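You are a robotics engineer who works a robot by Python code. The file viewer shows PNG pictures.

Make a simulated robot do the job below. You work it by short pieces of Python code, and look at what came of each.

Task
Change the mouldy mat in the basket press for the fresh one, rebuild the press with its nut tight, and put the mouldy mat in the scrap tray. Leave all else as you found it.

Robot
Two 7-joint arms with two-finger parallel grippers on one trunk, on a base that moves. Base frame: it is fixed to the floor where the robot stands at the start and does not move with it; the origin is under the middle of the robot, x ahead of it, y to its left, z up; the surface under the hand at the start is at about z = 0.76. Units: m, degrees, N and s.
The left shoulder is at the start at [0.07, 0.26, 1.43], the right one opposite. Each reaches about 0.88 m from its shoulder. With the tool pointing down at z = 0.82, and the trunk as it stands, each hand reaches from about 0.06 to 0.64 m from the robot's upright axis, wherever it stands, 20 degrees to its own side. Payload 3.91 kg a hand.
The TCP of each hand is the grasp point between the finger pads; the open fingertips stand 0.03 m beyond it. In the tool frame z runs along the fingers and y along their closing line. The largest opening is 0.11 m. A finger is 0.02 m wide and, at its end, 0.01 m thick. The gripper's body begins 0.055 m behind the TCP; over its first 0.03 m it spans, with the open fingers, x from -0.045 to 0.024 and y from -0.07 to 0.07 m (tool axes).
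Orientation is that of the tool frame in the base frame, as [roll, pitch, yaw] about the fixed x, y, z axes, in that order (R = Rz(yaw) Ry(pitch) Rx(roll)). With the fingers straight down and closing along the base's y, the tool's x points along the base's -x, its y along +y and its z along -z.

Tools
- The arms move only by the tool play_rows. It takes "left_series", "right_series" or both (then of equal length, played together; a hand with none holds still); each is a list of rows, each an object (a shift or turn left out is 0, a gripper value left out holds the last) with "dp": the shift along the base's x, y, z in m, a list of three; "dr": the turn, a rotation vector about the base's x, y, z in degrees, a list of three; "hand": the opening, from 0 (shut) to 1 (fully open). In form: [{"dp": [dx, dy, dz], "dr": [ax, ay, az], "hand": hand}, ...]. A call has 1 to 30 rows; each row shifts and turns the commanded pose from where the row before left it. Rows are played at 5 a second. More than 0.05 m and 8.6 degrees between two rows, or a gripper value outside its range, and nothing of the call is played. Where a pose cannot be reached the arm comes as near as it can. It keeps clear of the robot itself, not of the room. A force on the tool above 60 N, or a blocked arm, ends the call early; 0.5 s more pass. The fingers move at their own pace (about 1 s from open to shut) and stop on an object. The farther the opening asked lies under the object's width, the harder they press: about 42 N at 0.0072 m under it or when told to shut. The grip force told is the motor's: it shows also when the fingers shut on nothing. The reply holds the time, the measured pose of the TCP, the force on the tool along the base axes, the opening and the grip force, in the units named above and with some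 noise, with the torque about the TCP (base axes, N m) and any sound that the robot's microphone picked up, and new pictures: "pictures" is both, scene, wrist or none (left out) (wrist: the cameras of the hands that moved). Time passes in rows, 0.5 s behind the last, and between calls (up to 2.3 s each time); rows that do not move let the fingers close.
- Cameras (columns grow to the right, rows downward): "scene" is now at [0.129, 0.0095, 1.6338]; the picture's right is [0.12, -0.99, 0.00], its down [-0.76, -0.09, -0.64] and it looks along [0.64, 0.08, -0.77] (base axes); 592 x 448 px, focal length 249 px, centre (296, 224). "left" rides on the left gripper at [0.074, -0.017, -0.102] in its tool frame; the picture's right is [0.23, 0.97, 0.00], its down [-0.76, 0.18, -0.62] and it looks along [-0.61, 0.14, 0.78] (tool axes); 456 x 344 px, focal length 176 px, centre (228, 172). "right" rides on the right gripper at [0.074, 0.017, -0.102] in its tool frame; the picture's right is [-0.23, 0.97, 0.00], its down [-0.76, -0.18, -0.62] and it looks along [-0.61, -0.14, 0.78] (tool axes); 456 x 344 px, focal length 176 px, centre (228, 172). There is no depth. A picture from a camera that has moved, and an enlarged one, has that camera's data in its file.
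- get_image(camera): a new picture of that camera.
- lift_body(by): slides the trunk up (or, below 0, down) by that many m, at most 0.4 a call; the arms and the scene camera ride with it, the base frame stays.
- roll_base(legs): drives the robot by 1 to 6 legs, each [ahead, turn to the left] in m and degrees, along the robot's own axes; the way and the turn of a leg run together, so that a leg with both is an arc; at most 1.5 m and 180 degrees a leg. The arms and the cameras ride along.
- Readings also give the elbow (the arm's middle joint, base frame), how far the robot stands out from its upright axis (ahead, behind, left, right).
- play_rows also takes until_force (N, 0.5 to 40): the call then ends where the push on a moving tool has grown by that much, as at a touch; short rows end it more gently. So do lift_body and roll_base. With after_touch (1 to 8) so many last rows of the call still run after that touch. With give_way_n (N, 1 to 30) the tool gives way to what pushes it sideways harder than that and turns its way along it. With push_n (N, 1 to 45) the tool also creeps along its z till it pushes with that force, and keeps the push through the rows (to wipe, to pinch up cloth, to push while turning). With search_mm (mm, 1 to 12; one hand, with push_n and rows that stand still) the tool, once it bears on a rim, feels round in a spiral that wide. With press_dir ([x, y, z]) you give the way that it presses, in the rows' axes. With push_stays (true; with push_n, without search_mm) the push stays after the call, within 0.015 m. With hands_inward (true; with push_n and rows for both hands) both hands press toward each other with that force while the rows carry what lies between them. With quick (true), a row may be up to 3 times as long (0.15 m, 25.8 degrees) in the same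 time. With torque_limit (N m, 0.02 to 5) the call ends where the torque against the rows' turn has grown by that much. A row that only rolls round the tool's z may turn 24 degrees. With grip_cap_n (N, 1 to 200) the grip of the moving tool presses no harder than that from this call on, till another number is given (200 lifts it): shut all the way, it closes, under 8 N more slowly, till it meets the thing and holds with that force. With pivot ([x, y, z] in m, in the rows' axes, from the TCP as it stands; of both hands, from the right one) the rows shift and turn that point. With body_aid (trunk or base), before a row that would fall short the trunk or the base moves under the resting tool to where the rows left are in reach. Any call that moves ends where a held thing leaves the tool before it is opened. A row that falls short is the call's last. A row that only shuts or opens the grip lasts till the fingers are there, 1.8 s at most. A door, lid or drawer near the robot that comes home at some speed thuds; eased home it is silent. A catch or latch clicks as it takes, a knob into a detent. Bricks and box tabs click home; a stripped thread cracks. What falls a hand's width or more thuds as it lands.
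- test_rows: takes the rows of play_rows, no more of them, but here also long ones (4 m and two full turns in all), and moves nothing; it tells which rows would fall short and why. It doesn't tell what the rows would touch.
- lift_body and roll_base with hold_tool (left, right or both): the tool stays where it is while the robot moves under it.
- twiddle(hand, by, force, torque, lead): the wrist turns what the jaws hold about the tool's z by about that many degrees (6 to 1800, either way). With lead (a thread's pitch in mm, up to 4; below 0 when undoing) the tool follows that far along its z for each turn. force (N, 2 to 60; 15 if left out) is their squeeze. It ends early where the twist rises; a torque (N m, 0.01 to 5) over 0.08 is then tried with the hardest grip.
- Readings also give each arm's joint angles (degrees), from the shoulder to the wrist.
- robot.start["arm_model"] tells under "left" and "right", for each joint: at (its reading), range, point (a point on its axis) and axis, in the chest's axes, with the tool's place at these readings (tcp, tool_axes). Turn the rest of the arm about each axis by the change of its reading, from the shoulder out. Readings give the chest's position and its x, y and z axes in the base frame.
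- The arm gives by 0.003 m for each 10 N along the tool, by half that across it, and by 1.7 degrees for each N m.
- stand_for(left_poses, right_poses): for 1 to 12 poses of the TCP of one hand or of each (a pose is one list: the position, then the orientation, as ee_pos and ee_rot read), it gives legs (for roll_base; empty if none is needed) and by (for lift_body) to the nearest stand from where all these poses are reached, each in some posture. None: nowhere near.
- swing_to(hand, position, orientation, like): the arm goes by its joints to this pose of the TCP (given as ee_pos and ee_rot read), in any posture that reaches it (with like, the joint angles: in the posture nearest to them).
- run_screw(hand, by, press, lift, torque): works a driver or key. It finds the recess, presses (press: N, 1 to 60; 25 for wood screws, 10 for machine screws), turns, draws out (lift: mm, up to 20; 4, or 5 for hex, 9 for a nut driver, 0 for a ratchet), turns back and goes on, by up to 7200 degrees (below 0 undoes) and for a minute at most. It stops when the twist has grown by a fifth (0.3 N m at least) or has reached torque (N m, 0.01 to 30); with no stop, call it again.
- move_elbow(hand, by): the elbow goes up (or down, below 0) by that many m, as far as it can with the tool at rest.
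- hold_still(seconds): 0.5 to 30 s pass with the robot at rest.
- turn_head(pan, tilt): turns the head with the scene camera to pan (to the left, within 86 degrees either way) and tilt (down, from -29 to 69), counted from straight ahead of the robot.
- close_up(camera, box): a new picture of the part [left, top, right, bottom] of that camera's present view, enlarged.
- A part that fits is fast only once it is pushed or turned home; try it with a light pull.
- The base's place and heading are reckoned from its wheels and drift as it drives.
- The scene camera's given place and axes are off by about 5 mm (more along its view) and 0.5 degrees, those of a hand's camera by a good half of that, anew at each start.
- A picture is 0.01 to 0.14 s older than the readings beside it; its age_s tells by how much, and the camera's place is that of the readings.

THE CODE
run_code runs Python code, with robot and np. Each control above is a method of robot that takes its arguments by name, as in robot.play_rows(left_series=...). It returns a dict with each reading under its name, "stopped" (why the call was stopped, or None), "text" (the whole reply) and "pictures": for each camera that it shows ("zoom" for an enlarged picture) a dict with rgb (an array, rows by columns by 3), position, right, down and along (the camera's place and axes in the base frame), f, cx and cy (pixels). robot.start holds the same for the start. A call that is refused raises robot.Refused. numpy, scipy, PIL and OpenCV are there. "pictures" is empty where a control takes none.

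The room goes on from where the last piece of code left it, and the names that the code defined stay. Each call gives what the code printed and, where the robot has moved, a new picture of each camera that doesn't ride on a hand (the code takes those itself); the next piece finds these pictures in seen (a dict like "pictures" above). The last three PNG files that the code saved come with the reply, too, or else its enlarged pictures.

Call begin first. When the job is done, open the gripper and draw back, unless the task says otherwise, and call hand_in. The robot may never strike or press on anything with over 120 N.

Request:
begin()

```text
The code runs in /workdir/runs/start0.
clock: 0.0
left_ee_pos: [0.5309, 0.3161, 0.989]
left_ee_rot: [180.0, 0.0, -180.0]
left_contact_force: [0.6, 0.6, -0.3]
left_ft_torque: [0.01, 0.01, 0.03]
left_opening: 0.1101
left_finger_force: 0.0
left_joint angles: [63.1, 37.7, -77.3, 80.6, -82.0, -19.9, 129.2]
left_elbow: [0.3569, 0.4668, 1.2936]
right_ee_pos: [0.5541, -0.1949, 0.9388]
right_ee_rot: [-180.0, 0.0, -180.0]
right_contact_force: [-0.3, -0.2, 0.2]
right_ft_torque: [0.0, -0.05, -0.02]
right_opening: 0.1099
right_finger_force: 0.0
right_joint angles: [23.2, -2.8, -8.4, 78.9, 3.5, -102.2, 5.3]
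right_elbow: [0.2468, -0.2387, 1.0939]
trunk travel left (down, up): [-0.94, 0.0]
robot x, y, heading: [-0.0006, -0.0013, 0.1]
stands out: [0.608, 0.284, 0.545, 0.323]
chest position: [-0.0006, 0.0005, 1.4308]
chest axes: [[1.0, 0.0, -0.0002], [0.0, 1.0, -0.0001], [0.0002, 0.0001, 1.0]]
head pan, tilt: [6.8, 50.0]
at 0 s; pictures: scene
```

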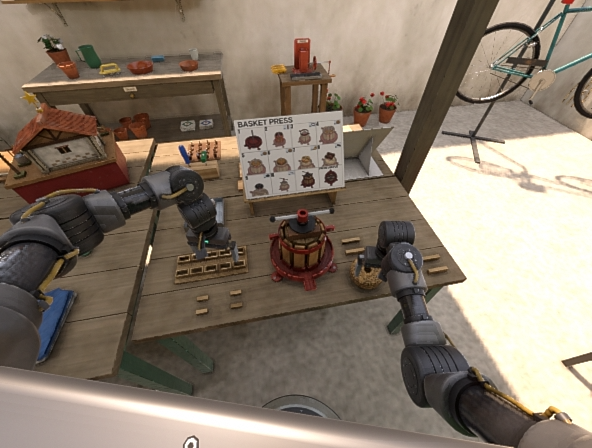

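```python
from PIL import Image
def save(p, name):
    Image.fromarray(p['rgb']).save(name)
r=robot.close_up(camera='scene', box=[228,108,352,202]); save(r['pictures']['zoom'],'a.png'); print(r['text'])
r=robot.close_up(camera='scene', box=[245,195,365,295]); save(r['pictures']['zoom'],'b.png')
r=robot.close_up(camera='scene', box=[150,180,470,340]); save(r['pictures']['zoom'],'c.png')
print(robot.start.keys())
```

```text
4.77 times; it has an f, cx and cy of its own
dict_keys(['stopped', 'text', 'clock', 'left_ee_pos', 'left_ee_rot', 'left_contact_force', 'left_ft_torque', 'left_opening', 'left_finger_force', 'left_joint angles', 'left_elbow', 'right_ee_pos', 'right_ee_rot', 'right_contact_force', 'right_ft_torque', 'right_opening', 'right_finger_force', 'right_joint angles', 'right_elbow', 'trunk travel left (down, up)', 'robot x, y, heading', 'stands out', 'chest position', 'chest axes', 'head pan, tilt', 'pictures', 'arm_model'])
at 0 s; pictures: a.png, b.png, c.png
```

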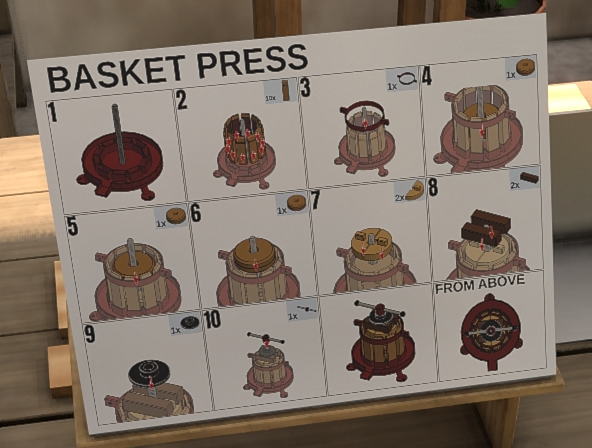

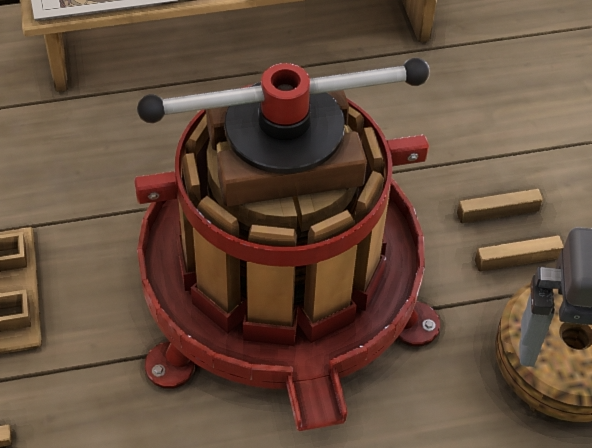

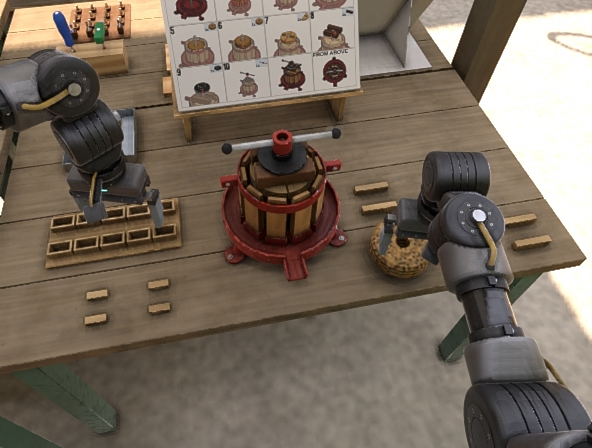

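```python
def zoom(cam, box, name=None):
    r=robot.close_up(camera=cam, box=box); p=r['pictures']['zoom']
    if name: save(p,name)
    return p
def toScene(u,v): return (228+u/4.77,108+v/4.77)
ims=[]
for box in [[236,120,292,162],[284,116,340,158],[240,142,296,184],[288,138,344,180],[244,162,300,204],[290,156,346,198]]:
    p=zoom('scene',box); ims.append(p['rgb']); print(p['rgb'].shape)
Image.fromarray(np.vstack([np.hstack(ims[0:2]),np.hstack(ims[2:4]),np.hstack(ims[4:6])])).save('a.png')
l=robot.get_image(camera='left')['pictures']['left']; rr=robot.get_image(camera='right')['pictures']['right']
save(l,'b.png'); save(rr,'c.png')
```

```text
(448, 592, 3)
(448, 592, 3)
(448, 592, 3)
(448, 592, 3)
(448, 592, 3)
(448, 592, 3)
at 0 s; pictures: a.png, b.png, c.png
```

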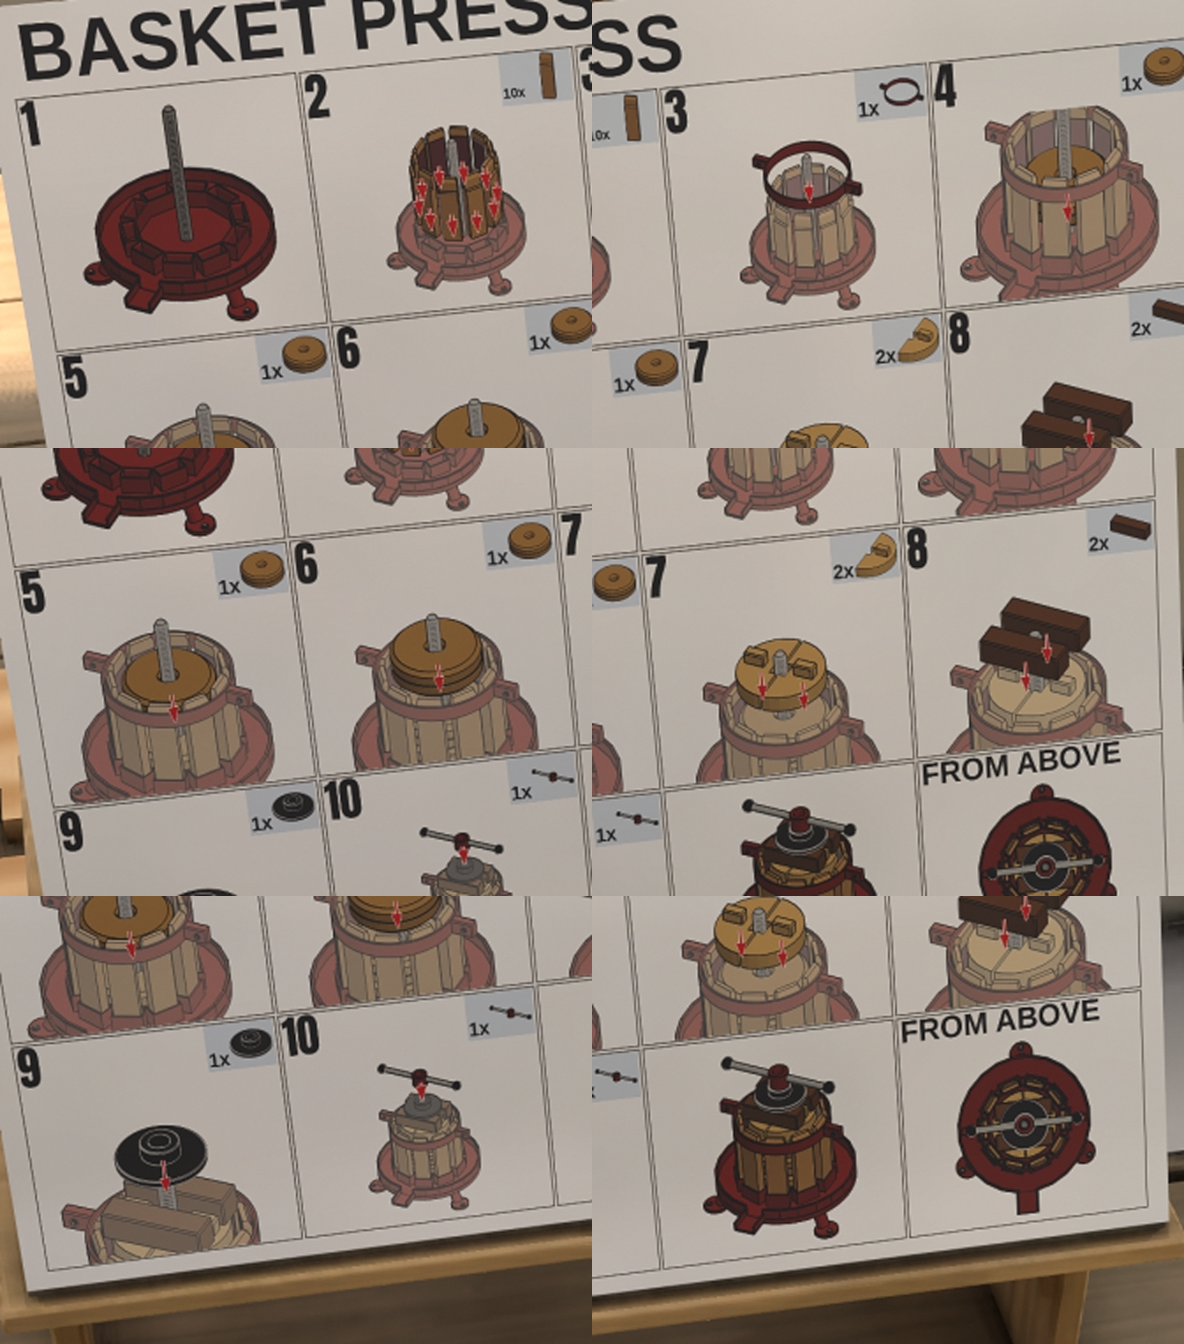

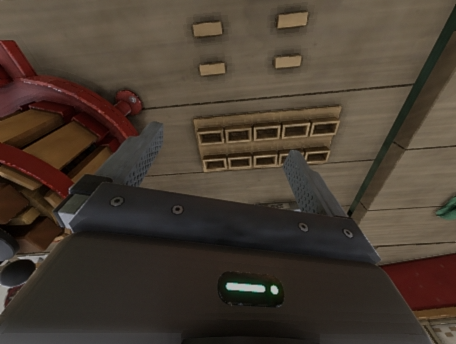

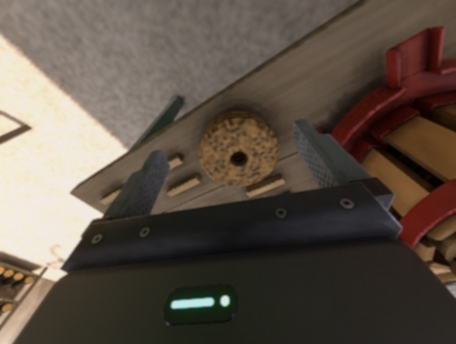

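```python
import cv2
from scipy.spatial.transform import Rotation as Rot
def ray(p,u,v):
    d=np.array(p['along'])+np.array(p['right'])*(u-p['cx'])/p['f']+np.array(p['down'])*(v-p['cy'])/p['f']
    return np.array(p['position'],float), d/np.linalg.norm(d)
def onz(p,u,v,z):
    o,d=ray(p,u,v); return o+d*(z-o[2])/d[2]
def proj(p,X):
    X=np.asarray(X,float)-np.array(p['position']); w=X@np.array(p['along'])
    return np.stack([p['cx']+p['f']*(X@np.array(p['right']))/w, p['cy']+p['f']*(X@np.array(p['down']))/w],-1)
def tri(*obs):
    A=np.zeros((3,3)); b=np.zeros(3); L=[]
    for p,u,v in obs:
        o,d=ray(p,u,v); M=np.eye(3)-np.outer(d,d); A+=M; b+=M@o; L.append((o,M))
    X=np.linalg.solve(A,b); return X,[round(float(np.linalg.norm(M@(X-o))),4) for o,M in L]
np.set_printoptions(precision=4,suppress=True)
S0=robot.start['pictures']['scene']
print({k:v for k,v in S0.items() if k!='rgb'})
for n,(u,v),z in [('footL',(279.5,270),0.76),('footR',(332,261),0.76),('fresh',(367,277),0.78),('rack',(211,265),0.77),('tray',(212,213),0.76),('edge1',(128,343),0.76),('edge2',(466,281),0.76),('rest',(202,298),0.77),('rest',(235,305),0.77),('restR',(351,241),0.77),('restR',(438,270),0.77),('board',(255,216),0.76),('board',(332,205),0.76)]:
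    print(n,onz(S0,u,v,z))
print(robot.start['arm_model'])
```

```text
{'position': array([0.129 , 0.0095, 1.6338]), 'right': array([ 0.1188, -0.9929,  0.0001]), 'down': array([-0.7609, -0.0911, -0.6424]), 'along': array([ 0.6379,  0.0763, -0.7663]), 'f': 249.4, 'cx': 296.0, 'cy': 224.0, 'age_s': 0.116}
footL [0.6126 0.1331 0.76  ]
footR [ 0.6788 -0.0722  0.76  ]
fresh [ 0.6113 -0.204   0.78  ]
rack [0.5969 0.4055 0.77  ]
tray [0.8766 0.5006 0.76  ]
edge1 [0.2877 0.581  0.76  ]
edge2 [ 0.6505 -0.5851  0.76  ]
rest [0.4606 0.3918 0.77  ]
rest [0.4495 0.266  0.77  ]
restR [ 0.7818 -0.1492  0.77  ]
restR [ 0.6808 -0.4844  0.77  ]
board [0.8822 0.2936 0.76  ]
board [ 0.9975 -0.0637  0.76  ]
{'left': {'at': [63.12, 37.67, -77.29, 80.62, -82.02, -19.92, 129.17], 'range': [[-66.0, 170.0], [-23.0, 147.0], [-147.0, 147.0], [2.0, 144.0], [-84.0, 84.0], [-115.0, 115.0], [-172.0, 172.0]], 'point': [[0.0697, 0.1876, 0.0001], [0.0697, 0.26, 0.0001], [0.1499, 0.3294, -0.0405], [0.3565, 0.4673, -0.1375], [0.5462, 0.3363, -0.1783], [0.5295, 0.3158, -0.2512], [0.5295, 0.3158, -0.3062]], 'axis': [[0.0, -1.0, -0.0001], [0.4519, -0.0001, 0.8921], [-0.7061, -0.6112, 0.3576], [-0.3209, -0.174, -0.931], [-0.5937, -0.7289, 0.3409], [-0.7753, 0.6316, 0.0001], [0.0002, 0.0001, 1.0]], 'slides': [False, False, False, False, False, False, False], 'tcp': [0.5294, 0.3158, -0.4412], 'tool_axes': [[-1.0, 0.0, 0.0002], [0.0, 1.0, -0.0001], [-0.0002, -0.0001, -1.0]]}, 'right': {'at': [23.19, -2.79, -8.39, 78.85, 3.54, -102.21, 5.35], 'range': [[-66.0, 170.0], [-23.0, 147.0], [-147.0, 147.0], [2.0, 144.0], [-84.0, 84.0], [-115.0, 115.0], [-172.0, 172.0]], 'point': [[0.0697, -0.1879, 0.0001], [0.0697, -0.2603, 0.0001], [0.1144, -0.2548, -0.1042], [0.2468, -0.2373, -0.335], [0.4774, -0.2013, -0.3163], [0.5528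, -0.1943, -0.2999], [0.5528, -0.1943, -0.3549]], 'axis': [[0.0, -1.0, -0.0001], [-0.9191, 0.0, -0.394], [0.3936, 0.0488, -0.918], [0.1531, -0.9881, 0.0131], [0.2109, 0.0197, -0.9773], [0.0932, -0.9956, 0.0], [0.0003, 0.0, -1.0]], 'slides': [False, False, False, False, False, False, False], 'tcp': [0.5529, -0.1943, -0.4899], 'tool_axes': [[-1.0, 0.0, -0.0003], [0.0, 1.0, 0.0], [0.0003, 0.0, -1.0]]}}
at 0 s; pictures: none, as the robot has not moved
```

```python
ST={'r':robot.start}
def upd(r):
    if 'left_ee_pos' in r: ST['r']=r
    return r
def pos(h): return np.array(ST['r'][h+'_ee_pos'],float)
def rot(h): return Rot.from_euler('xyz',ST['r'][h+'_ee_rot'],degrees=True)
def frc(h): return np.array(ST['r'][h+'_contact_force'],float)
def Rdown(yaw): # fingers down; yaw 0 = start orientation
    return Rot.from_euler('z',yaw,degrees=True)*Rot.from_euler('xyz',[180,0,180],degrees=True)
def yawof(h):
    x=rot(h).as_matrix()[:,0]; return np.degrees(np.arctan2(-x[1],-x[0]))
def show(h,r=None):
    r=r or ST['r']
    print(h,'pos',np.array(r[h+'_ee_pos']),'rot',r[h+'_ee_rot'],'yaw %.1f'%yawof(h),'F',r[h+'_contact_force'],'T',r[h+'_ft_torque'],'open',r[h+'_opening'],'grip',r[h+'_finger_force'],'J',r[h+'_joint angles'],'stopped',r['stopped'])
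def mkrows(p0,R0,p1,R1,step=0.03,astep=6,hand=None,n=None):
    dp=np.array(p1,float)-p0; dr=np.degrees((R1*R0.inv()).as_rotvec())
    n=n or max(1,int(np.ceil(np.linalg.norm(dp)/step)),int(np.ceil(np.linalg.norm(dr)/astep)))
    rows=[{'dp':list(map(float,dp/n)),'dr':list(map(float,dr/n))} for i in range(n)]
    if hand is not None:
        for x in rows: x['hand']=float(hand)
    return rows
def play(h,rows,**kw):
    r=None
    for i in range(0,len(rows),30):
        r=upd(robot.play_rows(**{h+'_series':rows[i:i+30]},**kw))
        if r['stopped']: break
    return r
def move(h,p=None,R=None,step=0.03,astep=6,hand=None,v=True,**kw):
    p=pos(h) if p is None else np.array(p,float); R=rot(h) if R is None else R
    r=play(h,mkrows(pos(h),rot(h),p,R,step,astep,hand),**kw)
    if v: show(h)
    return r
def test(h,p,R):
    r=robot.test_rows(**{h+'_series':mkrows(pos(h),rot(h),p,R,n=1)}); print(r['text']); return r
def pic(cam,name=None):
    p=robot.get_image(camera=cam)['pictures'][cam]
    if name: save(p,name)
    return p
test('left',[0.35,0.52,1.1],Rdown(0)); test('right',[0.35,-0.48,1.05],Rdown(0))
r=move('left',[0.35,0.52,1.1],Rdown(0)); print(r['text'])
r=move('right',[0.35,-0.48,1.05],Rdown(0))
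```

```text
every row is in reach
right hand would fall short: row 1 (row 1: the arm would meet the robot's body; short by 0.321 m and 0.0 degrees; another posture of the arm reaches the last pose; with body_aid the robot looks for a place from which the rows are in reach)
left pos [0.3477 0.5205 1.0983] rot [-179.9, 0.1, -180.0] yaw 0.0 F [-0.4, -0.2, 0.8] T [0.01, 0.03, -0.01] open 0.1101 grip 0.1 J [78.9, 82.5, -92.0, 116.4, -78.9, -7.0, 123.2] stopped None
clock: 2.5
left_ee_pos: [0.3477, 0.5205, 1.0983]
left_ee_rot: [-179.9, 0.1, -180.0]
left_contact_force: [-0.4, -0.2, 0.8]
left_ft_torque: [0.01, 0.03, -0.01]
left_opening: 0.1101
left_finger_force: 0.1
left_joint angles: [78.9, 82.5, -92.0, 116.4, -78.9, -7.0, 123.2]
left_elbow: [0.1499, 0.6319, 1.4124]
right_ee_pos: [0.5517, -0.1938, 0.9399]
right_ee_rot: [-180.0, 0.0, -180.0]
right_contact_force: [0.2, 0.0, 0.2]
right_ft_torque: [0.0, -0.02, 0.04]
right_opening: 0.1099
right_finger_force: 0.2
right_joint angles: [23.2, -2.8, -8.4, 78.8, 3.5, -102.2, 5.3]
right_elbow: [0.2468, -0.2387, 1.0939]
left joints allow a turn about the tool's z of: [290.0, -40.0]
trunk travel left (down, up): [-0.94, 0.0]
robot x, y, heading: [-0.0006, -0.0013, 0.1]
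stands out: [0.598, 0.284, 0.701, 0.323]
chest position: [-0.0014, 0.0015, 1.4311]
chest axes: [[1.0, -0.0001, 0.0008], [0.0001, 1.0, -0.0006], [-0.0008, 0.0006, 1.0]]
head pan, tilt: [6.8, 50.0]
right pos [ 0.5235 -0.2365  0.9574] rot [-180.0, 0.0, -180.0] yaw 0.0 F [0.1, 0.1, -0.4] T [0.0, -0.02, -0.02] open 0.1099 grip 0.0 J [21.9, -9.3, 19.0, 86.0, -47.6, -110.7, 31.0] stopped None
at 4 s; pictures: scene
```

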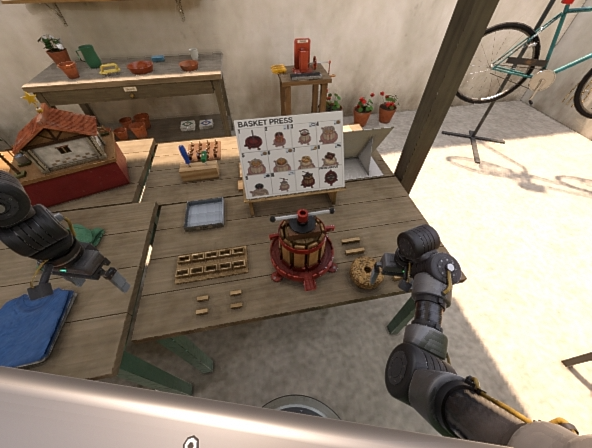

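```python
r=move('right',[0.54,-0.25,1.04],Rdown(0))
try:
    r=upd(robot.swing_to(hand='right',position=[0.35,-0.52,1.1],orientation=[180,0,180],like=[78.9, 82.5, -92.0, 116.4, -78.9, -7.0, 123.2])); print(r['text'])
except robot.Refused as e: print(e)
```

```text
right pos [ 0.5222 -0.2374  0.9563] rot [-180.0, 0.0, -180.0] yaw 0.0 F [-0.7, 0.0, 0.1] T [-0.01, 0.01, 0.03] open 0.1099 grip 0.0 J [21.9, -9.2, 18.9, 86.0, -47.6, -110.8, 31.0] stopped None
clock: 9.2
left_ee_pos: [0.3486, 0.519, 1.0985]
left_ee_rot: [180.0, -0.1, -180.0]
left_contact_force: [1.0, 0.0, 0.5]
left_ft_torque: [-0.02, -0.01, 0.03]
left_opening: 0.1101
left_finger_force: 0.1
left_joint angles: [78.7, 82.4, -92.2, 116.2, -78.7, -7.2, 123.2]
left_elbow: [0.1482, 0.6315, 1.4158]
right_ee_pos: [0.35, -0.5197, 1.1002]
right_ee_rot: [179.7, -0.2, 179.9]
right_contact_force: [-1.2, 0.5, 0.5]
right_ft_torque: [0.06, 0.02, -0.02]
right_opening: 0.1099
right_finger_force: 0.1
right_joint angles: [72.8, 82.3, -84.8, 115.8, -80.1, -6.9, 122.8]
right_elbow: [0.1498, -0.6307, 1.4089]
trunk travel left (down, up): [-0.94, 0.0]
robot x, y, heading: [-0.0006, -0.0013, 0.1]
stands out: [0.411, 0.284, 0.7, 0.7]
chest position: [-0.0001, -0.0002, 1.4319]
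chest axes: [[1.0, 0.0, -0.0003], [0.0, 1.0, -0.0001], [0.0003, 0.0001, 1.0]]
head pan, tilt: [6.8, 50.0]
at 9 s; pictures: scene
```

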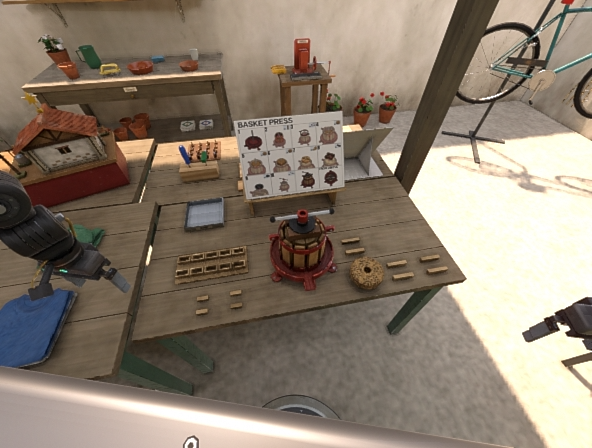

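```python
S1=seen['scene']
Z1=zoom('scene',[160,190,270,325],'a.png')
Z2=zoom('scene',[262,200,346,294],'b.png')
Z3=zoom('scene',[335,220,455,310],'c.png')
print(Z1['rgb'].shape,Z2['rgb'].shape,Z3['rgb'].shape)
```

```text
(448, 592, 3) (448, 592, 3) (448, 592, 3)
at 9 s; pictures: a.png, b.png, c.png
```

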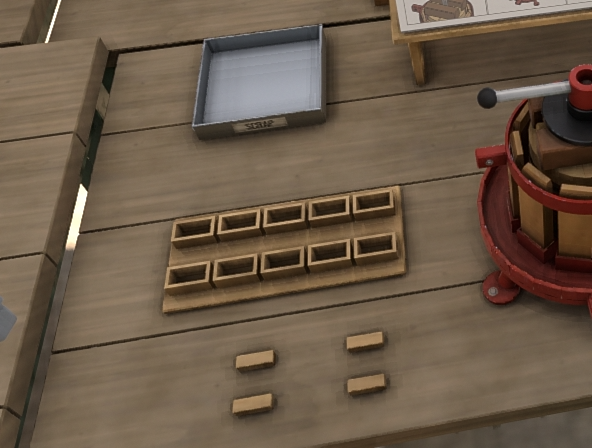

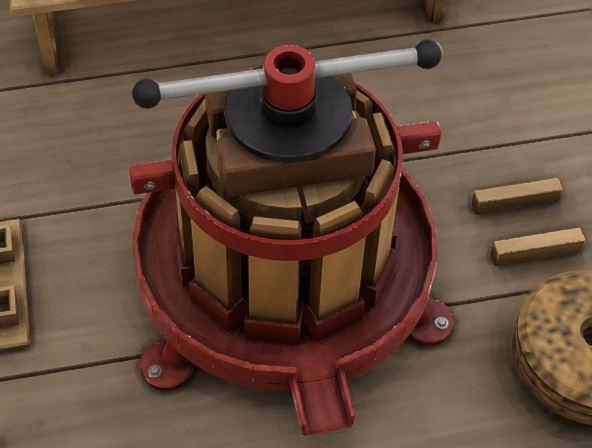

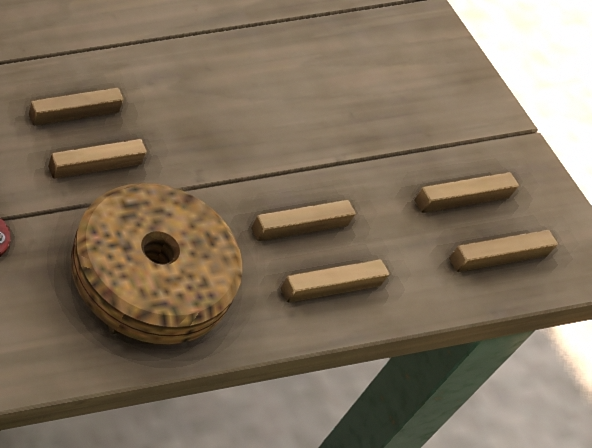

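```python
r=upd(robot.turn_head(pan=-65,tilt=45)); a=r['pictures']['scene']
r=upd(robot.turn_head(pan=65,tilt=45)); b=r['pictures']['scene']
r=upd(robot.turn_head(pan=0,tilt=69)); c=r['pictures']['scene']
Image.fromarray(np.hstack([b['rgb'],a['rgb']])).save('a.png')
for z in (0.78,0.80,0.81):
    print(z,[onz(Z3,u,v,z) for u,v in [(75,245),(242,265),(160,247),(142,245),(180,249)]], np.linalg.norm(onz(Z3,75,245,z)-onz(Z3,242,265,z)))
```

```text
0.78 [array([ 0.6382, -0.1417,  0.78  ]), array([ 0.6359, -0.2703,  0.78  ]), array([ 0.6444, -0.208 ,  0.78  ]), array([ 0.6445, -0.194 ,  0.78  ]), array([ 0.6444, -0.2235,  0.78  ])] 0.1287067290906118
0.8 [array([ 0.6263, -0.1381,  0.8   ]), array([ 0.624 , -0.2638,  0.8   ]), array([ 0.6323, -0.2029,  0.8   ]), array([ 0.6324, -0.1893,  0.8   ]), array([ 0.6324, -0.218 ,  0.8   ])] 0.12569710137891738
0.81 [array([ 0.6204, -0.1364,  0.81  ]), array([ 0.6181, -0.2605,  0.81  ]), array([ 0.6263, -0.2004,  0.81  ]), array([ 0.6264, -0.1869,  0.81  ]), array([ 0.6263, -0.2153,  0.81  ])] 0.12419228752307016
at 15 s; pictures: scene, a.png
```

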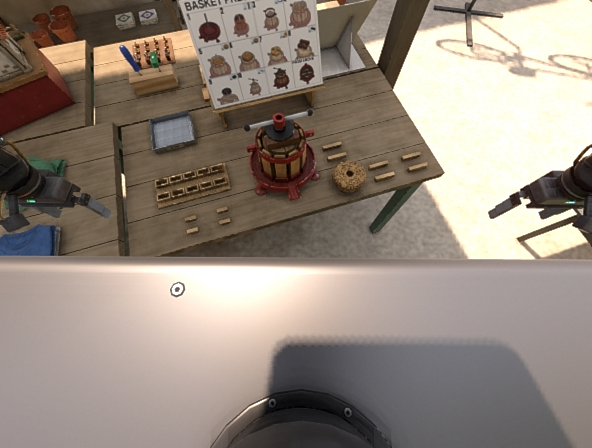

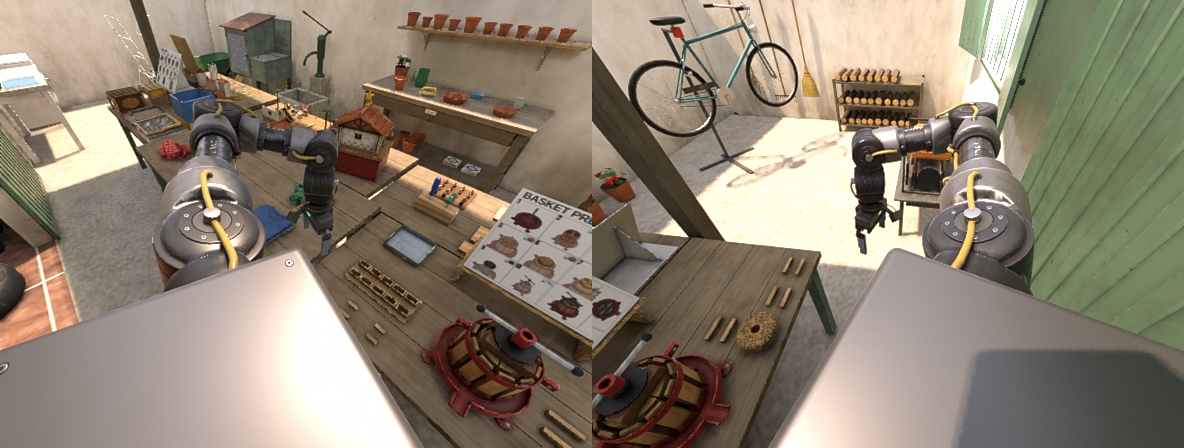

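```python
print([onz(a,u,v,0) for u,v in [(443,240),(430,180),(465,330),(308,233),(333,233)]])
print('stool top', [onz(a,u,v,0.7) for u,v in [(305,195),(350,200),(312,157)]])
e1=onz(S1,135,339,0.76); e2=onz(S1,465,279,0.76); print(e1,e2,np.degrees(np.arctan2(*(e2-e1)[[0,1]]*[1,-1])))
e1=onz(Z1,52,352,0.76); e2=onz(Z3,536,131,0.76); print(e1,e2,np.degrees(np.arctan2(*(e2-e1)[[0,1]]*[1,-1])))
print('nut',tri((S1,302.8,213.2),(c,279,117)))
print(c['position'],c['along'])
```

```text
[array([-0.4678, -1.9247,  0.    ]), array([-0.2927, -2.8348,  0.    ]), array([-0.6346, -1.1414,  0.    ]), array([ 0.6337, -1.5011,  0.    ]), array([ 0.4304, -1.5962,  0.    ])]
stool top [array([ 0.5394, -1.1736,  0.7   ]), array([ 0.28 , -1.243,  0.7  ]), array([ 0.6705, -1.6006,  0.7   ])]
[0.3024 0.5658 0.76  ] [ 0.6598 -0.5849  0.76  ] 17.25869655643773
[0.4456 0.6211 0.76  ] [ 0.81   -0.5429  0.76  ] 17.382703805895286
nut (array([0.7063, 0.0546, 1.003 ]), [0.0004, 0.0004])
[0.1074 0.     1.6129] [ 0.3628  0.0004 -0.9319]
at 15 s; pictures: none, as the robot has not moved
```

```python
TH=17.3; A=np.array([np.cos(np.radians(TH)),np.sin(np.radians(TH)),0]); L=np.array([-A[1],A[0],0]); Zv=np.array([0,0,1.])
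goal=np.array([0.706,0.054,0])-0.55*A
print(goal)
ang=np.degrees(np.arctan2(goal[1],goal[0])); d=np.linalg.norm(goal)
upd(robot.turn_head(pan=0,tilt=55))
r=upd(robot.roll_base(legs=[[0,ang],[d,0],[0,TH-ang]])); print(r['text'])
```

```text
[ 0.1809 -0.1096  0.    ]
clock: 22.5
left_ee_pos: [0.5575, 0.2816, 1.0968]
left_ee_rot: [-179.9, -0.1, 150.7]
left_contact_force: [0.7, 0.9, -0.5]
left_ft_torque: [0.02, -0.01, -0.01]
left_opening: 0.1101
left_finger_force: 0.0
left_joint angles: [78.6, 82.4, -92.2, 116.2, -78.6, -7.2, 123.1]
left_elbow: [0.4399, 0.4746, 1.4144]
right_ee_pos: [0.0499, -0.6236, 1.0995]
right_ee_rot: [179.8, -0.1, 150.5]
right_contact_force: [-0.2, 0.4, -0.1]
right_ft_torque: [-0.01, 0.0, -0.02]
right_opening: 0.1099
right_finger_force: 0.1
right_joint angles: [72.7, 82.2, -84.8, 115.6, -80.1, -7.0, 122.7]
right_elbow: [-0.1784, -0.6214, 1.4117]
trunk travel left (down, up): [-0.942, -0.002]
robot x, y, heading: [0.0023, -0.0003, -29.6]
stands out: [0.412, 0.284, 0.7, 0.7]
chest position: [-0.0004, -0.0004, 1.4319]
chest axes: [[0.8708, -0.4916, -0.0001], [0.4916, 0.8708, 0.0], [0.0001, 0.0, 1.0]]
head pan, tilt: [0.1, 55.0]
stops so far: 1
stopped in leg 1: the robot was blocked (the scanner: something stands in an arm's way); the commanded pose is now the measured one
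at 23 s; pictures: scene
```

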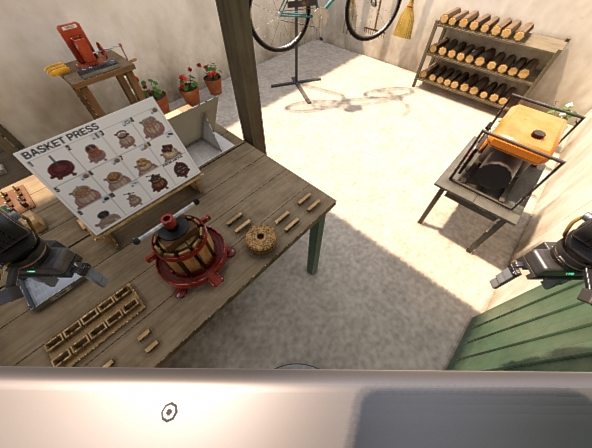

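```python
s=seen['scene']
print([onz(s,u,v,0) for u,v in [(448,368),(473,318)]])
r=upd(robot.turn_head(pan=-80,tilt=40)); a=r['pictures']['scene']; save(a,'a.png')
```

```text
[array([-0.1912, -0.8828,  0.    ]), array([-0.0767, -1.2383,  0.    ])]
at 24 s; pictures: scene, a.png
```

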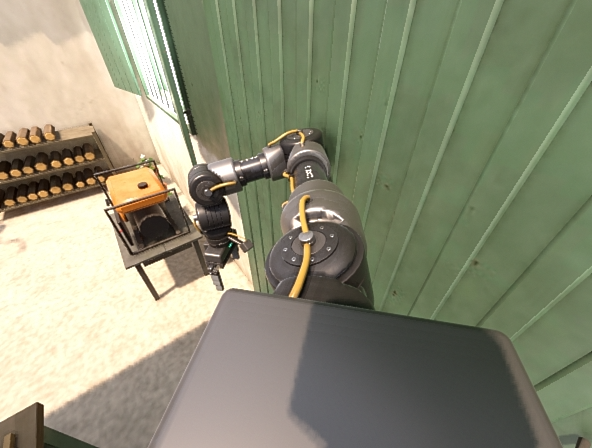

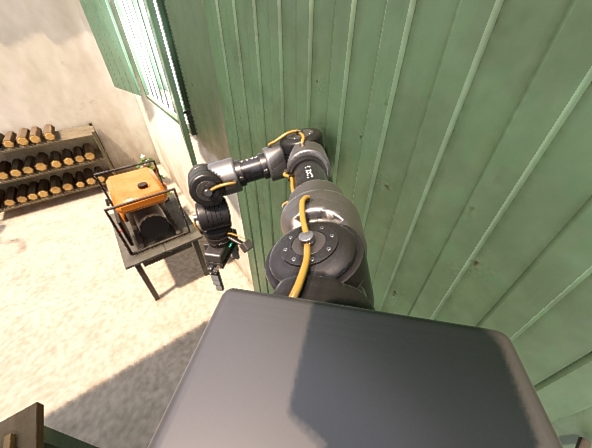

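```python
upd(robot.turn_head(pan=0,tilt=58))
r=upd(robot.roll_base(legs=[[0.21,0],[0,TH+29.6]])); print(r['text'])
```

```text
clock: 30.9
left_ee_pos: [0.3513, 0.4979, 1.0966]
left_ee_rot: [180.0, 0.1, -161.9]
left_contact_force: [-0.2, 0.0, -0.4]
left_ft_torque: [0.0, 0.03, 0.03]
left_opening: 0.1101
left_finger_force: 0.2
left_joint angles: [78.5, 82.3, -92.0, 116.2, -78.6, -7.2, 123.1]
left_elbow: [0.1254, 0.5423, 1.413]
right_ee_pos: [0.677, -0.4894, 1.1001]
right_ee_rot: [179.8, -0.1, -162.0]
right_contact_force: [0.1, -0.7, 0.4]
right_ft_torque: [0.03, -0.01, 0.03]
right_opening: 0.1099
right_finger_force: 0.1
right_joint angles: [72.6, 82.2, -84.7, 115.6, -80.1, -7.0, 122.7]
right_elbow: [0.5178, -0.6579, 1.4089]
trunk travel left (down, up): [-0.942, -0.002]
robot x, y, heading: [0.1828, -0.1013, 18.1]
stands out: [0.412, 0.284, 0.7, 0.7]
chest position: [0.1819, -0.1033, 1.4307]
chest axes: [[0.9505, 0.3107, -0.0001], [-0.3107, 0.9505, 0.0], [0.0001, 0.0, 1.0]]
head pan, tilt: [-0.1, 57.9]
stops so far: 1
at 31 s; pictures: scene
```

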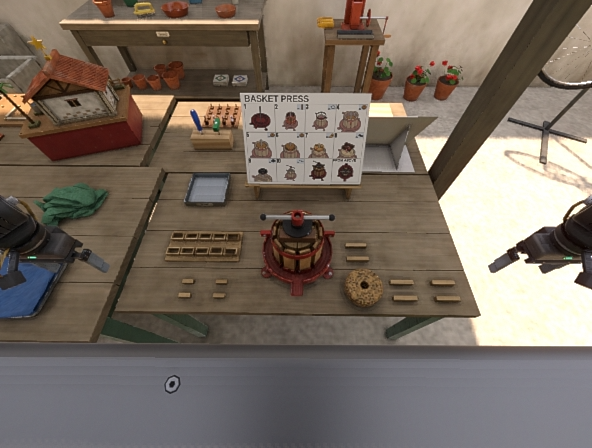

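```python
S2=seen['scene']
H1=zoom('scene',[247,205,347,280]); H1b=zoom('scene',[330,235,430,310]); H1c=zoom('scene',[155,222,255,304])
r=upd(robot.lift_body(by=-0.2,hold_tool='both')); print(r['text'])
r=upd(robot.turn_head(pan=0,tilt=50)); S3=r['pictures']['scene']
u,v=proj(S3,[0.706,0.054,0.9]); print(u,v)
H2=zoom('scene',[u-75,v-52,u+75,v+62])
Image.fromarray(np.hstack([H1['rgb'],H2['rgb']])).save('a.png')
u,v=proj(S3,[0.63,-0.2,0.79])
H2b=zoom('scene',[u-50,v-37,u+50,v+37])
Image.fromarray(np.hstack([H1b['rgb'],H2b['rgb']])).save('b.png')
```

```text
clock: 36.0
left_ee_pos: [0.3513, 0.4979, 1.097]
left_ee_rot: [180.0, 0.1, -161.9]
left_contact_force: [-0.1, 0.0, -0.4]
left_ft_torque: [0.01, 0.03, -0.04]
left_opening: 0.1101
left_finger_force: 0.0
left_joint angles: [139.4, 80.4, -141.9, 121.6, -83.8, 4.7, 127.9]
left_elbow: [0.1204, 0.5378, 1.3862]
left hand out of reach, approached as far as the arm can: row 1
right_ee_pos: [0.6772, -0.4895, 1.1005]
right_ee_rot: [179.8, -0.1, -162.0]
right_contact_force: [0.2, -0.1, -0.5]
right_ft_torque: [0.0, -0.04, -0.02]
right_opening: 0.1099
right_finger_force: 0.1
right_joint angles: [139.5, 80.1, -141.8, 120.9, -83.7, 5.2, 127.4]
right_elbow: [0.5161, -0.659, 1.3879]
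trunk travel left (down, up): [-0.852, 0.088]
robot x, y, heading: [0.1828, -0.1013, 18.1]
stands out: [0.404, 0.284, 0.705, 0.705]
chest position: [0.1818, -0.1033, 1.3413]
chest axes: [[0.9505, 0.3106, -0.0002], [-0.3106, 0.9505, 0.0], [0.0001, 0.0001, 1.0]]
head pan, tilt: [-0.1, 57.9]
stops so far: 1
300.01717503401454 255.07969101174814
at 37 s; pictures: scene, a.png, b.png
```

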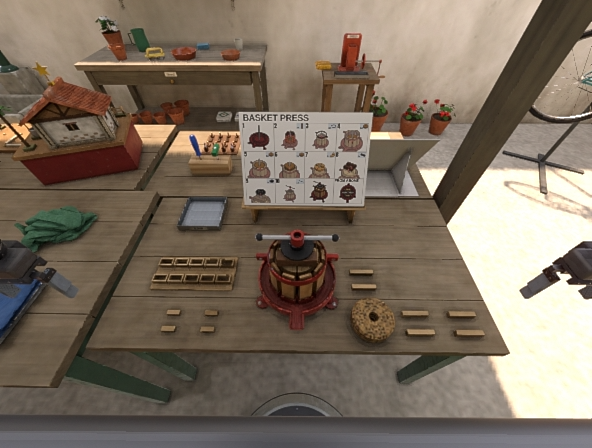

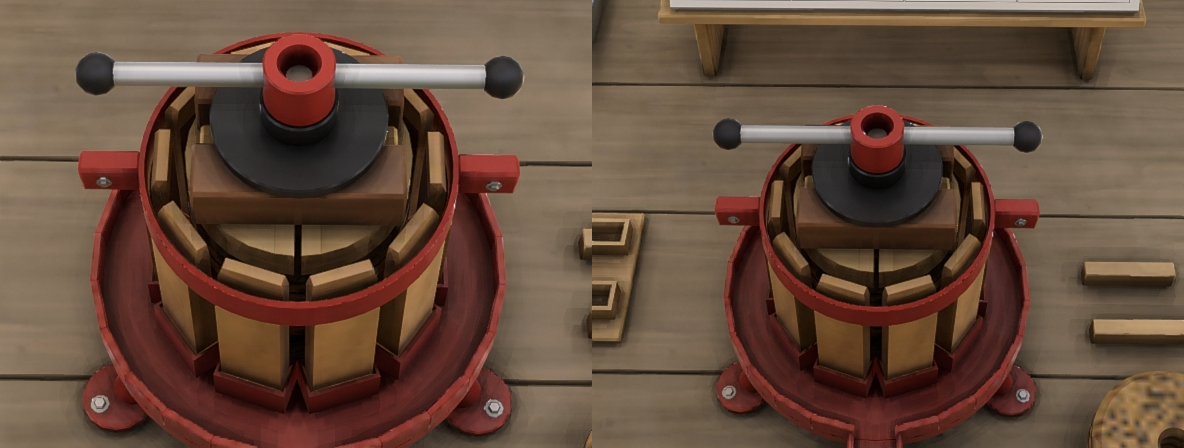

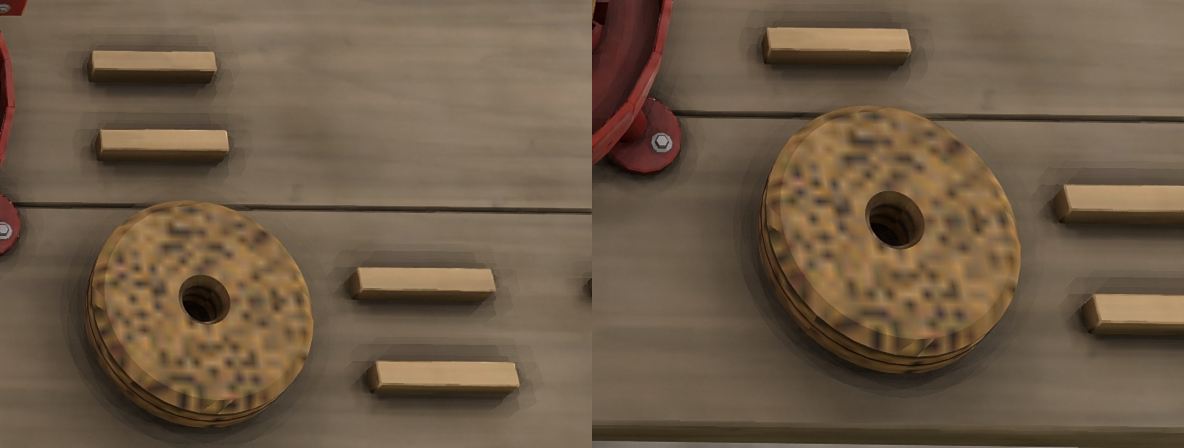

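```python
e1=onz(S3,90,349,0.76); e2=onz(S3,507,353,0.76); print(np.degrees(np.arctan2(*(e2-e1)[[0,1]]*[1,-1])))
print(tri((H1,299,59),(H2,877-592,120)), tri((H1b,205,299),(H2b,302,219)), tri((Z3,160,247),(H2b,302,219)))
TH=17.6; A=np.array([np.cos(np.radians(TH)),np.sin(np.radians(TH)),0]); L=np.array([-A[1],A[0],0])
P0=np.array([0.706,0.05,0])
def W(a,l,z): return P0+a*A+l*L+z*Zv
def T(X): X=np.asarray(X,float)-P0; return np.array([X@A,X@L,X[2]])
def Rd(y=0): return Rdown(TH+y)
print(T(onz(H2b,302,219,0.81)), T(e1),T(e2), T(pos('right')),T(pos('left')))
move('right',W(-0.12,-0.40,0.95),Rd(0))
ra=pic('right','a.png')
move('right',W(-0.12,-0.25,0.90),Rd(0))
rb=pic('right','b.png')
```

```text
17.50274366570679
(array([0.6569, 0.0474, 1.0697]), [0.0006, 0.0006]) (array([ 0.6276, -0.2013,  0.8019]), [0.0012, 0.0012]) (array([ 0.6195, -0.1971,  0.8214]), [0.0004, 0.0004])
[-0.1528 -0.2126  0.81  ] [-0.2339  0.6109  0.76  ] [-0.236  -0.5908  0.76  ] [-0.1907 -0.5056  1.1002] [-0.2027  0.5342  1.0967]
right pos [ 0.7116 -0.368   0.9508] rot [179.8, 0.1, -162.5] yaw 17.5 F [0.4, -0.8, -0.1] T [0.01, -0.02, -0.01] open 0.1099 grip 0.1 J [92.9, 59.1, -121.9, 111.3, -61.7, -8.9, 140.2] stopped None
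right pos [ 0.6687 -0.2242  0.8979] rot [179.9, 0.1, -162.5] yaw 17.5 F [0.7, -0.5, -0.7] T [0.03, -0.03, 0.01] open 0.1099 grip 0.1 J [82.1, 36.8, -118.9, 110.5, -59.9, -17.3, 161.3] stopped None
at 41 s; pictures: scene, a.png, b.png
```

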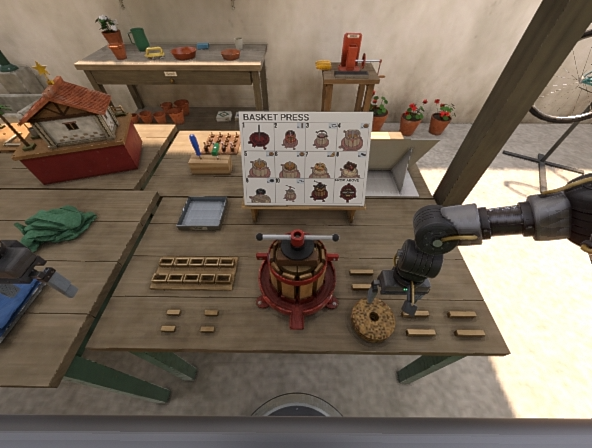

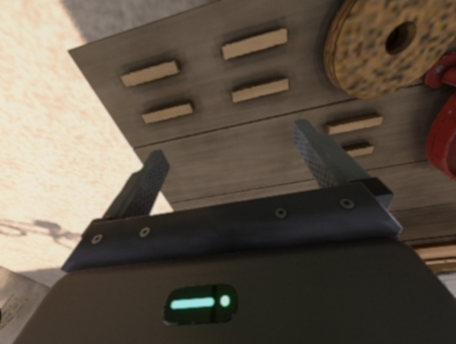

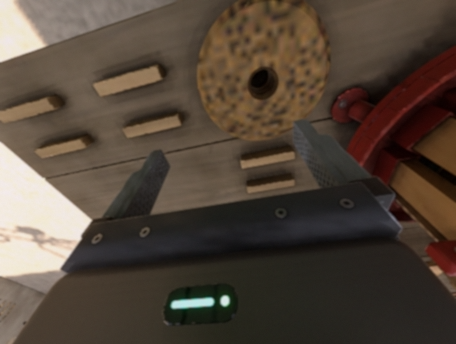

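```python
X,e=tri((ra,401,37),(rb,263,83),(H2b,302,219)); print(T(X),e)
X,e=tri((ra,401,37),(rb,263,83)); print(T(X),e)
print([T(onz(rb,u,v,X[2]-0.003)) for u,v in [(197,72),(330,62),(265,139)]])
print('rest corner',T(tri((ra,287,29),(rb,160,65))[0]), 'table corner', T(onz(ra,69,50,0.76)), T(onz(S3,508,353,0.76)))
move('right',W(-0.20,-0.42,0.88),Rd(0))
# turn so camera looks toward +l (toward the mat), tool tilted
Rv=Rot.from_rotvec(A*np.radians(40))*Rd(90)
print(Rv.as_matrix())
test('right',W(-0.17,-0.36,0.84),Rv)
```

```text
[-0.1516 -0.2094  0.8206] [0.0035, 0.0013, 0.0047]
[-0.1498 -0.2099  0.8231] [0.0011, 0.0011]
[array([-0.1728, -0.2663,  0.8201]), array([-0.1535, -0.1509,  0.8201]), array([-0.0915, -0.2137,  0.8201])]
rest corner [-0.1814 -0.312   0.7748] table corner [-0.2245 -0.5984  0.76  ] [-0.2359 -0.5936  0.76  ]
right pos [ 0.6416 -0.4104  0.8796] rot [179.9, 0.1, -162.0] yaw 18.0 F [-0.9, -0.1, -0.2] T [0.03, 0.0, -0.04] open 0.1099 grip 0.0 J [77.4, 65.9, -121.3, 114.1, -51.4, -21.0, 132.4] stopped None
[[ 0.2316 -0.9532 -0.1944]
 [-0.7302 -0.3024  0.6127]
 [-0.6428  0.     -0.766 ]]
every row is in reach
at 43 s; pictures: scene
```

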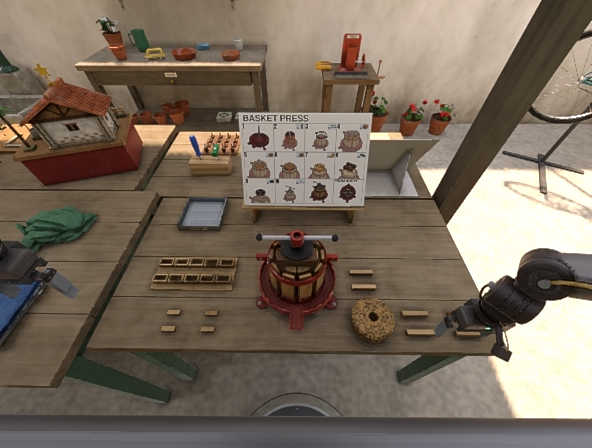

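```python
move('right',W(-0.155,-0.38,0.86),Rv)
move('right',W(-0.155,-0.35,0.825),Rv)
rc=pic('right','a.png')
u,v=proj(rc,W(-0.15,-0.21,0.80)); print(u,v)
rcz=zoom('right',[u-75,v-56,u+75,v+56],'b.png')
```

```text
right pos [ 0.6733 -0.3604  0.859 ] rot [-179.5, 39.8, -72.5] yaw 107.5 F [-0.2, -0.1, 0.3] T [0.0, -0.02, -0.06] open 0.1099 grip 0.1 J [68.7, 65.7, -121.2, 90.7, -21.8, 26.9, 26.9] stopped None
right pos [ 0.6634 -0.33    0.8252] rot [179.6, 39.7, -72.5] yaw 107.5 F [-0.5, 0.5, 0.5] T [0.03, 0.0, 0.0] open 0.1099 grip 0.0 J [63.4, 60.3, -119.9, 88.1, -18.4, 24.3, 28.6] stopped None
238.64655604259175 169.85737304825543
at 48 s; pictures: scene, a.png, b.png
```

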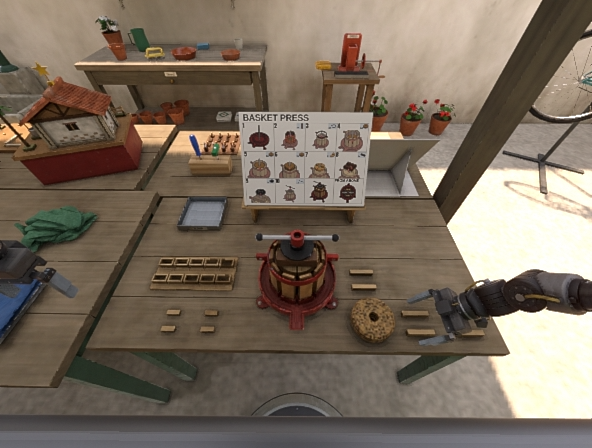

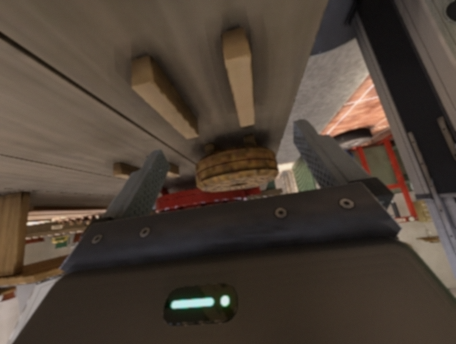

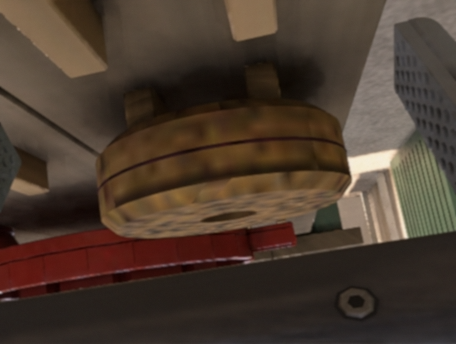

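```python
def virt(p,target,f=600,size=(640,480),up=None):
    o=np.array(p['position'],float); al=np.array(target)-o; al/=np.linalg.norm(al)
    up=Zv if up is None else np.array(up,float)
    ri=np.cross(al,up); ri/=np.linalg.norm(ri); dn=np.cross(al,ri)
    K2=np.array([[f,0,size[0]/2],[0,f,size[1]/2],[0,0,1.]]); R2=np.array([ri,dn,al])
    K1=np.array([[p['f'],0,p['cx']],[0,p['f'],p['cy']],[0,0,1.]]); R1=np.array([p['right'],p['down'],p['along']])
    Hm=K2@R2@np.linalg.inv(R1)@np.linalg.inv(K1)
    im=cv2.warpPerspective(p['rgb'],Hm,size,flags=cv2.INTER_CUBIC)
    return dict(rgb=im,position=o,right=ri,down=dn,along=al,f=f,cx=size[0]/2,cy=size[1]/2)
def ortho(p,z,a0,l0,half=0.15,res=0.0005,grid=0.01):
    n=int(2*half/res); ii,jj=np.mgrid[0:n,0:n]
    X=P0+(a0+half-ii*res)[...,None]*A+(l0+half-jj*res)[...,None]*L+z*Zv
    uv=proj(p,X).astype(np.float32)
    im=cv2.remap(p['rgb'],uv[...,0],uv[...,1],cv2.INTER_CUBIC)
    return im
def draw(p,pts_list,col=(0,255,0),im=None,closed=False):
    im=p['rgb'].copy() if im is None else im
    for pts in pts_list:
        uv=proj(p,np.array(pts)); 
        if uv.ndim==1: cv2.drawMarker(im,tuple(int(round(x)) for x in uv),col,cv2.MARKER_CROSS,9,1)
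        else: cv2.polylines(im,[np.round(uv*16).astype(np.int32)],closed,col,1,cv2.LINE_AA,4)
    return im
def circ(a,l,z,r,n=48): return np.array([W(a+r*np.cos(t),l+r*np.sin(t),z) for t in np.linspace(0,2*np.pi,n+1)])
vz=virt(rcz,W(-0.15,-0.21,0.80),f=900,size=(800,500))
im=draw(vz,[circ(-0.15,-0.21,0.8215,0.052),circ(-0.15,-0.21,0.80,0.06),circ(-0.15,-0.21,0.78,0.052)])
Image.fromarray(np.vstack([vz['rgb'],im])).save('a.png')
```

```text
at 48 s; pictures: a.png
```

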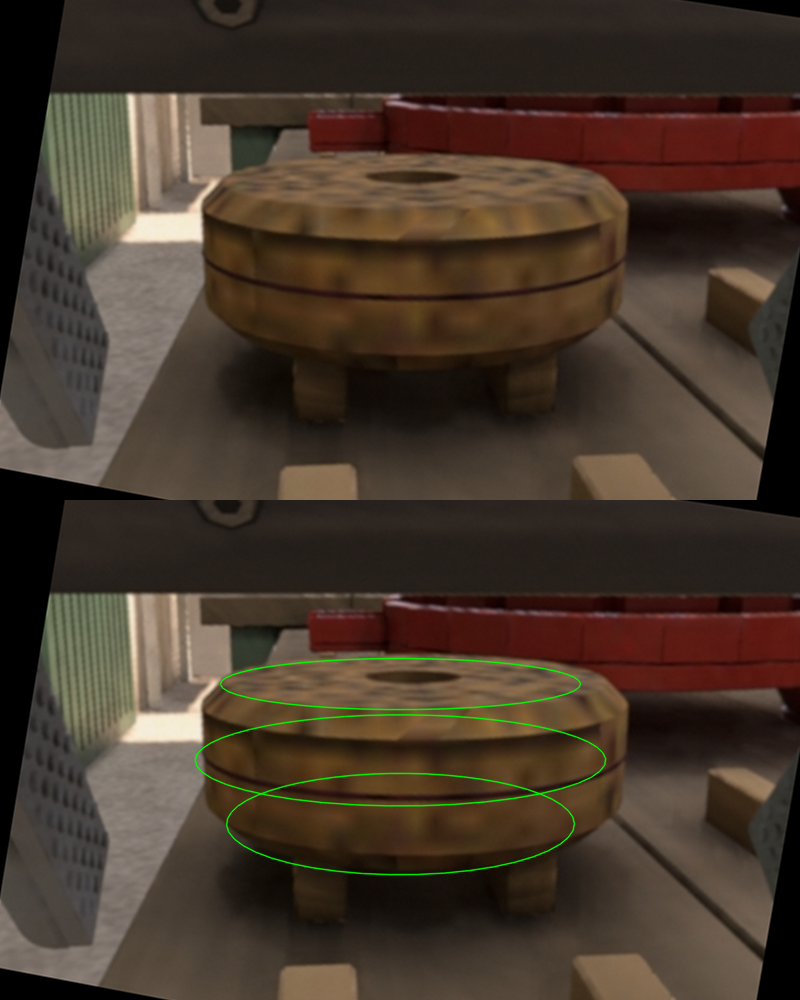

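```python
move('right',W(-0.12,-0.36,0.93),Rv)
Rv2=Rot.from_rotvec(A*np.radians(50))*Rd(90)
move('right',W(0.0,-0.22,0.88),Rv2)
rd=pic('right')
v1=virt(rd,W(0,0,0.88),f=500,size=(600,500))
move('left',W(-0.1,0.40,0.98),Rd(0))
Lv=Rot.from_rotvec(A*np.radians(-20))*Rd(-90)
test('left',W(0,0.2,0.93),Lv)
Image.fromarray(v1['rgb']).save('a.png'); save(rd,'b.png')
```

```text
right pos [ 0.7011 -0.3283  0.9295] rot [179.8, 40.1, -72.6] yaw 107.4 F [0.2, 0.1, -0.2] T [-0.04, -0.01, 0.01] open 0.1099 grip 0.0 J [78.2, 66.6, -117.9, 96.1, -31.8, 26.6, 31.8] stopped None
right pos [ 0.772  -0.1621  0.8804] rot [-179.3, 49.9, -71.8] yaw 108.2 F [-0.4, 0.1, 0.1] T [-0.01, 0.02, -0.02] open 0.1099 grip 0.0 J [67.8, 41.1, -110.9, 70.9, -21.0, 36.3, 40.4] stopped None
left pos [0.4897 0.4031 0.9802] rot [179.9, -0.2, -162.4] yaw 17.6 F [-0.4, 0.0, 1.5] T [-0.01, -0.04, -0.01] open 0.1101 grip 0.0 J [96.3, 52.8, -121.7, 109.9, -63.8, -4.9, 144.3] stopped None
every row is in reach
at 53 s; pictures: scene, a.png, b.png
```

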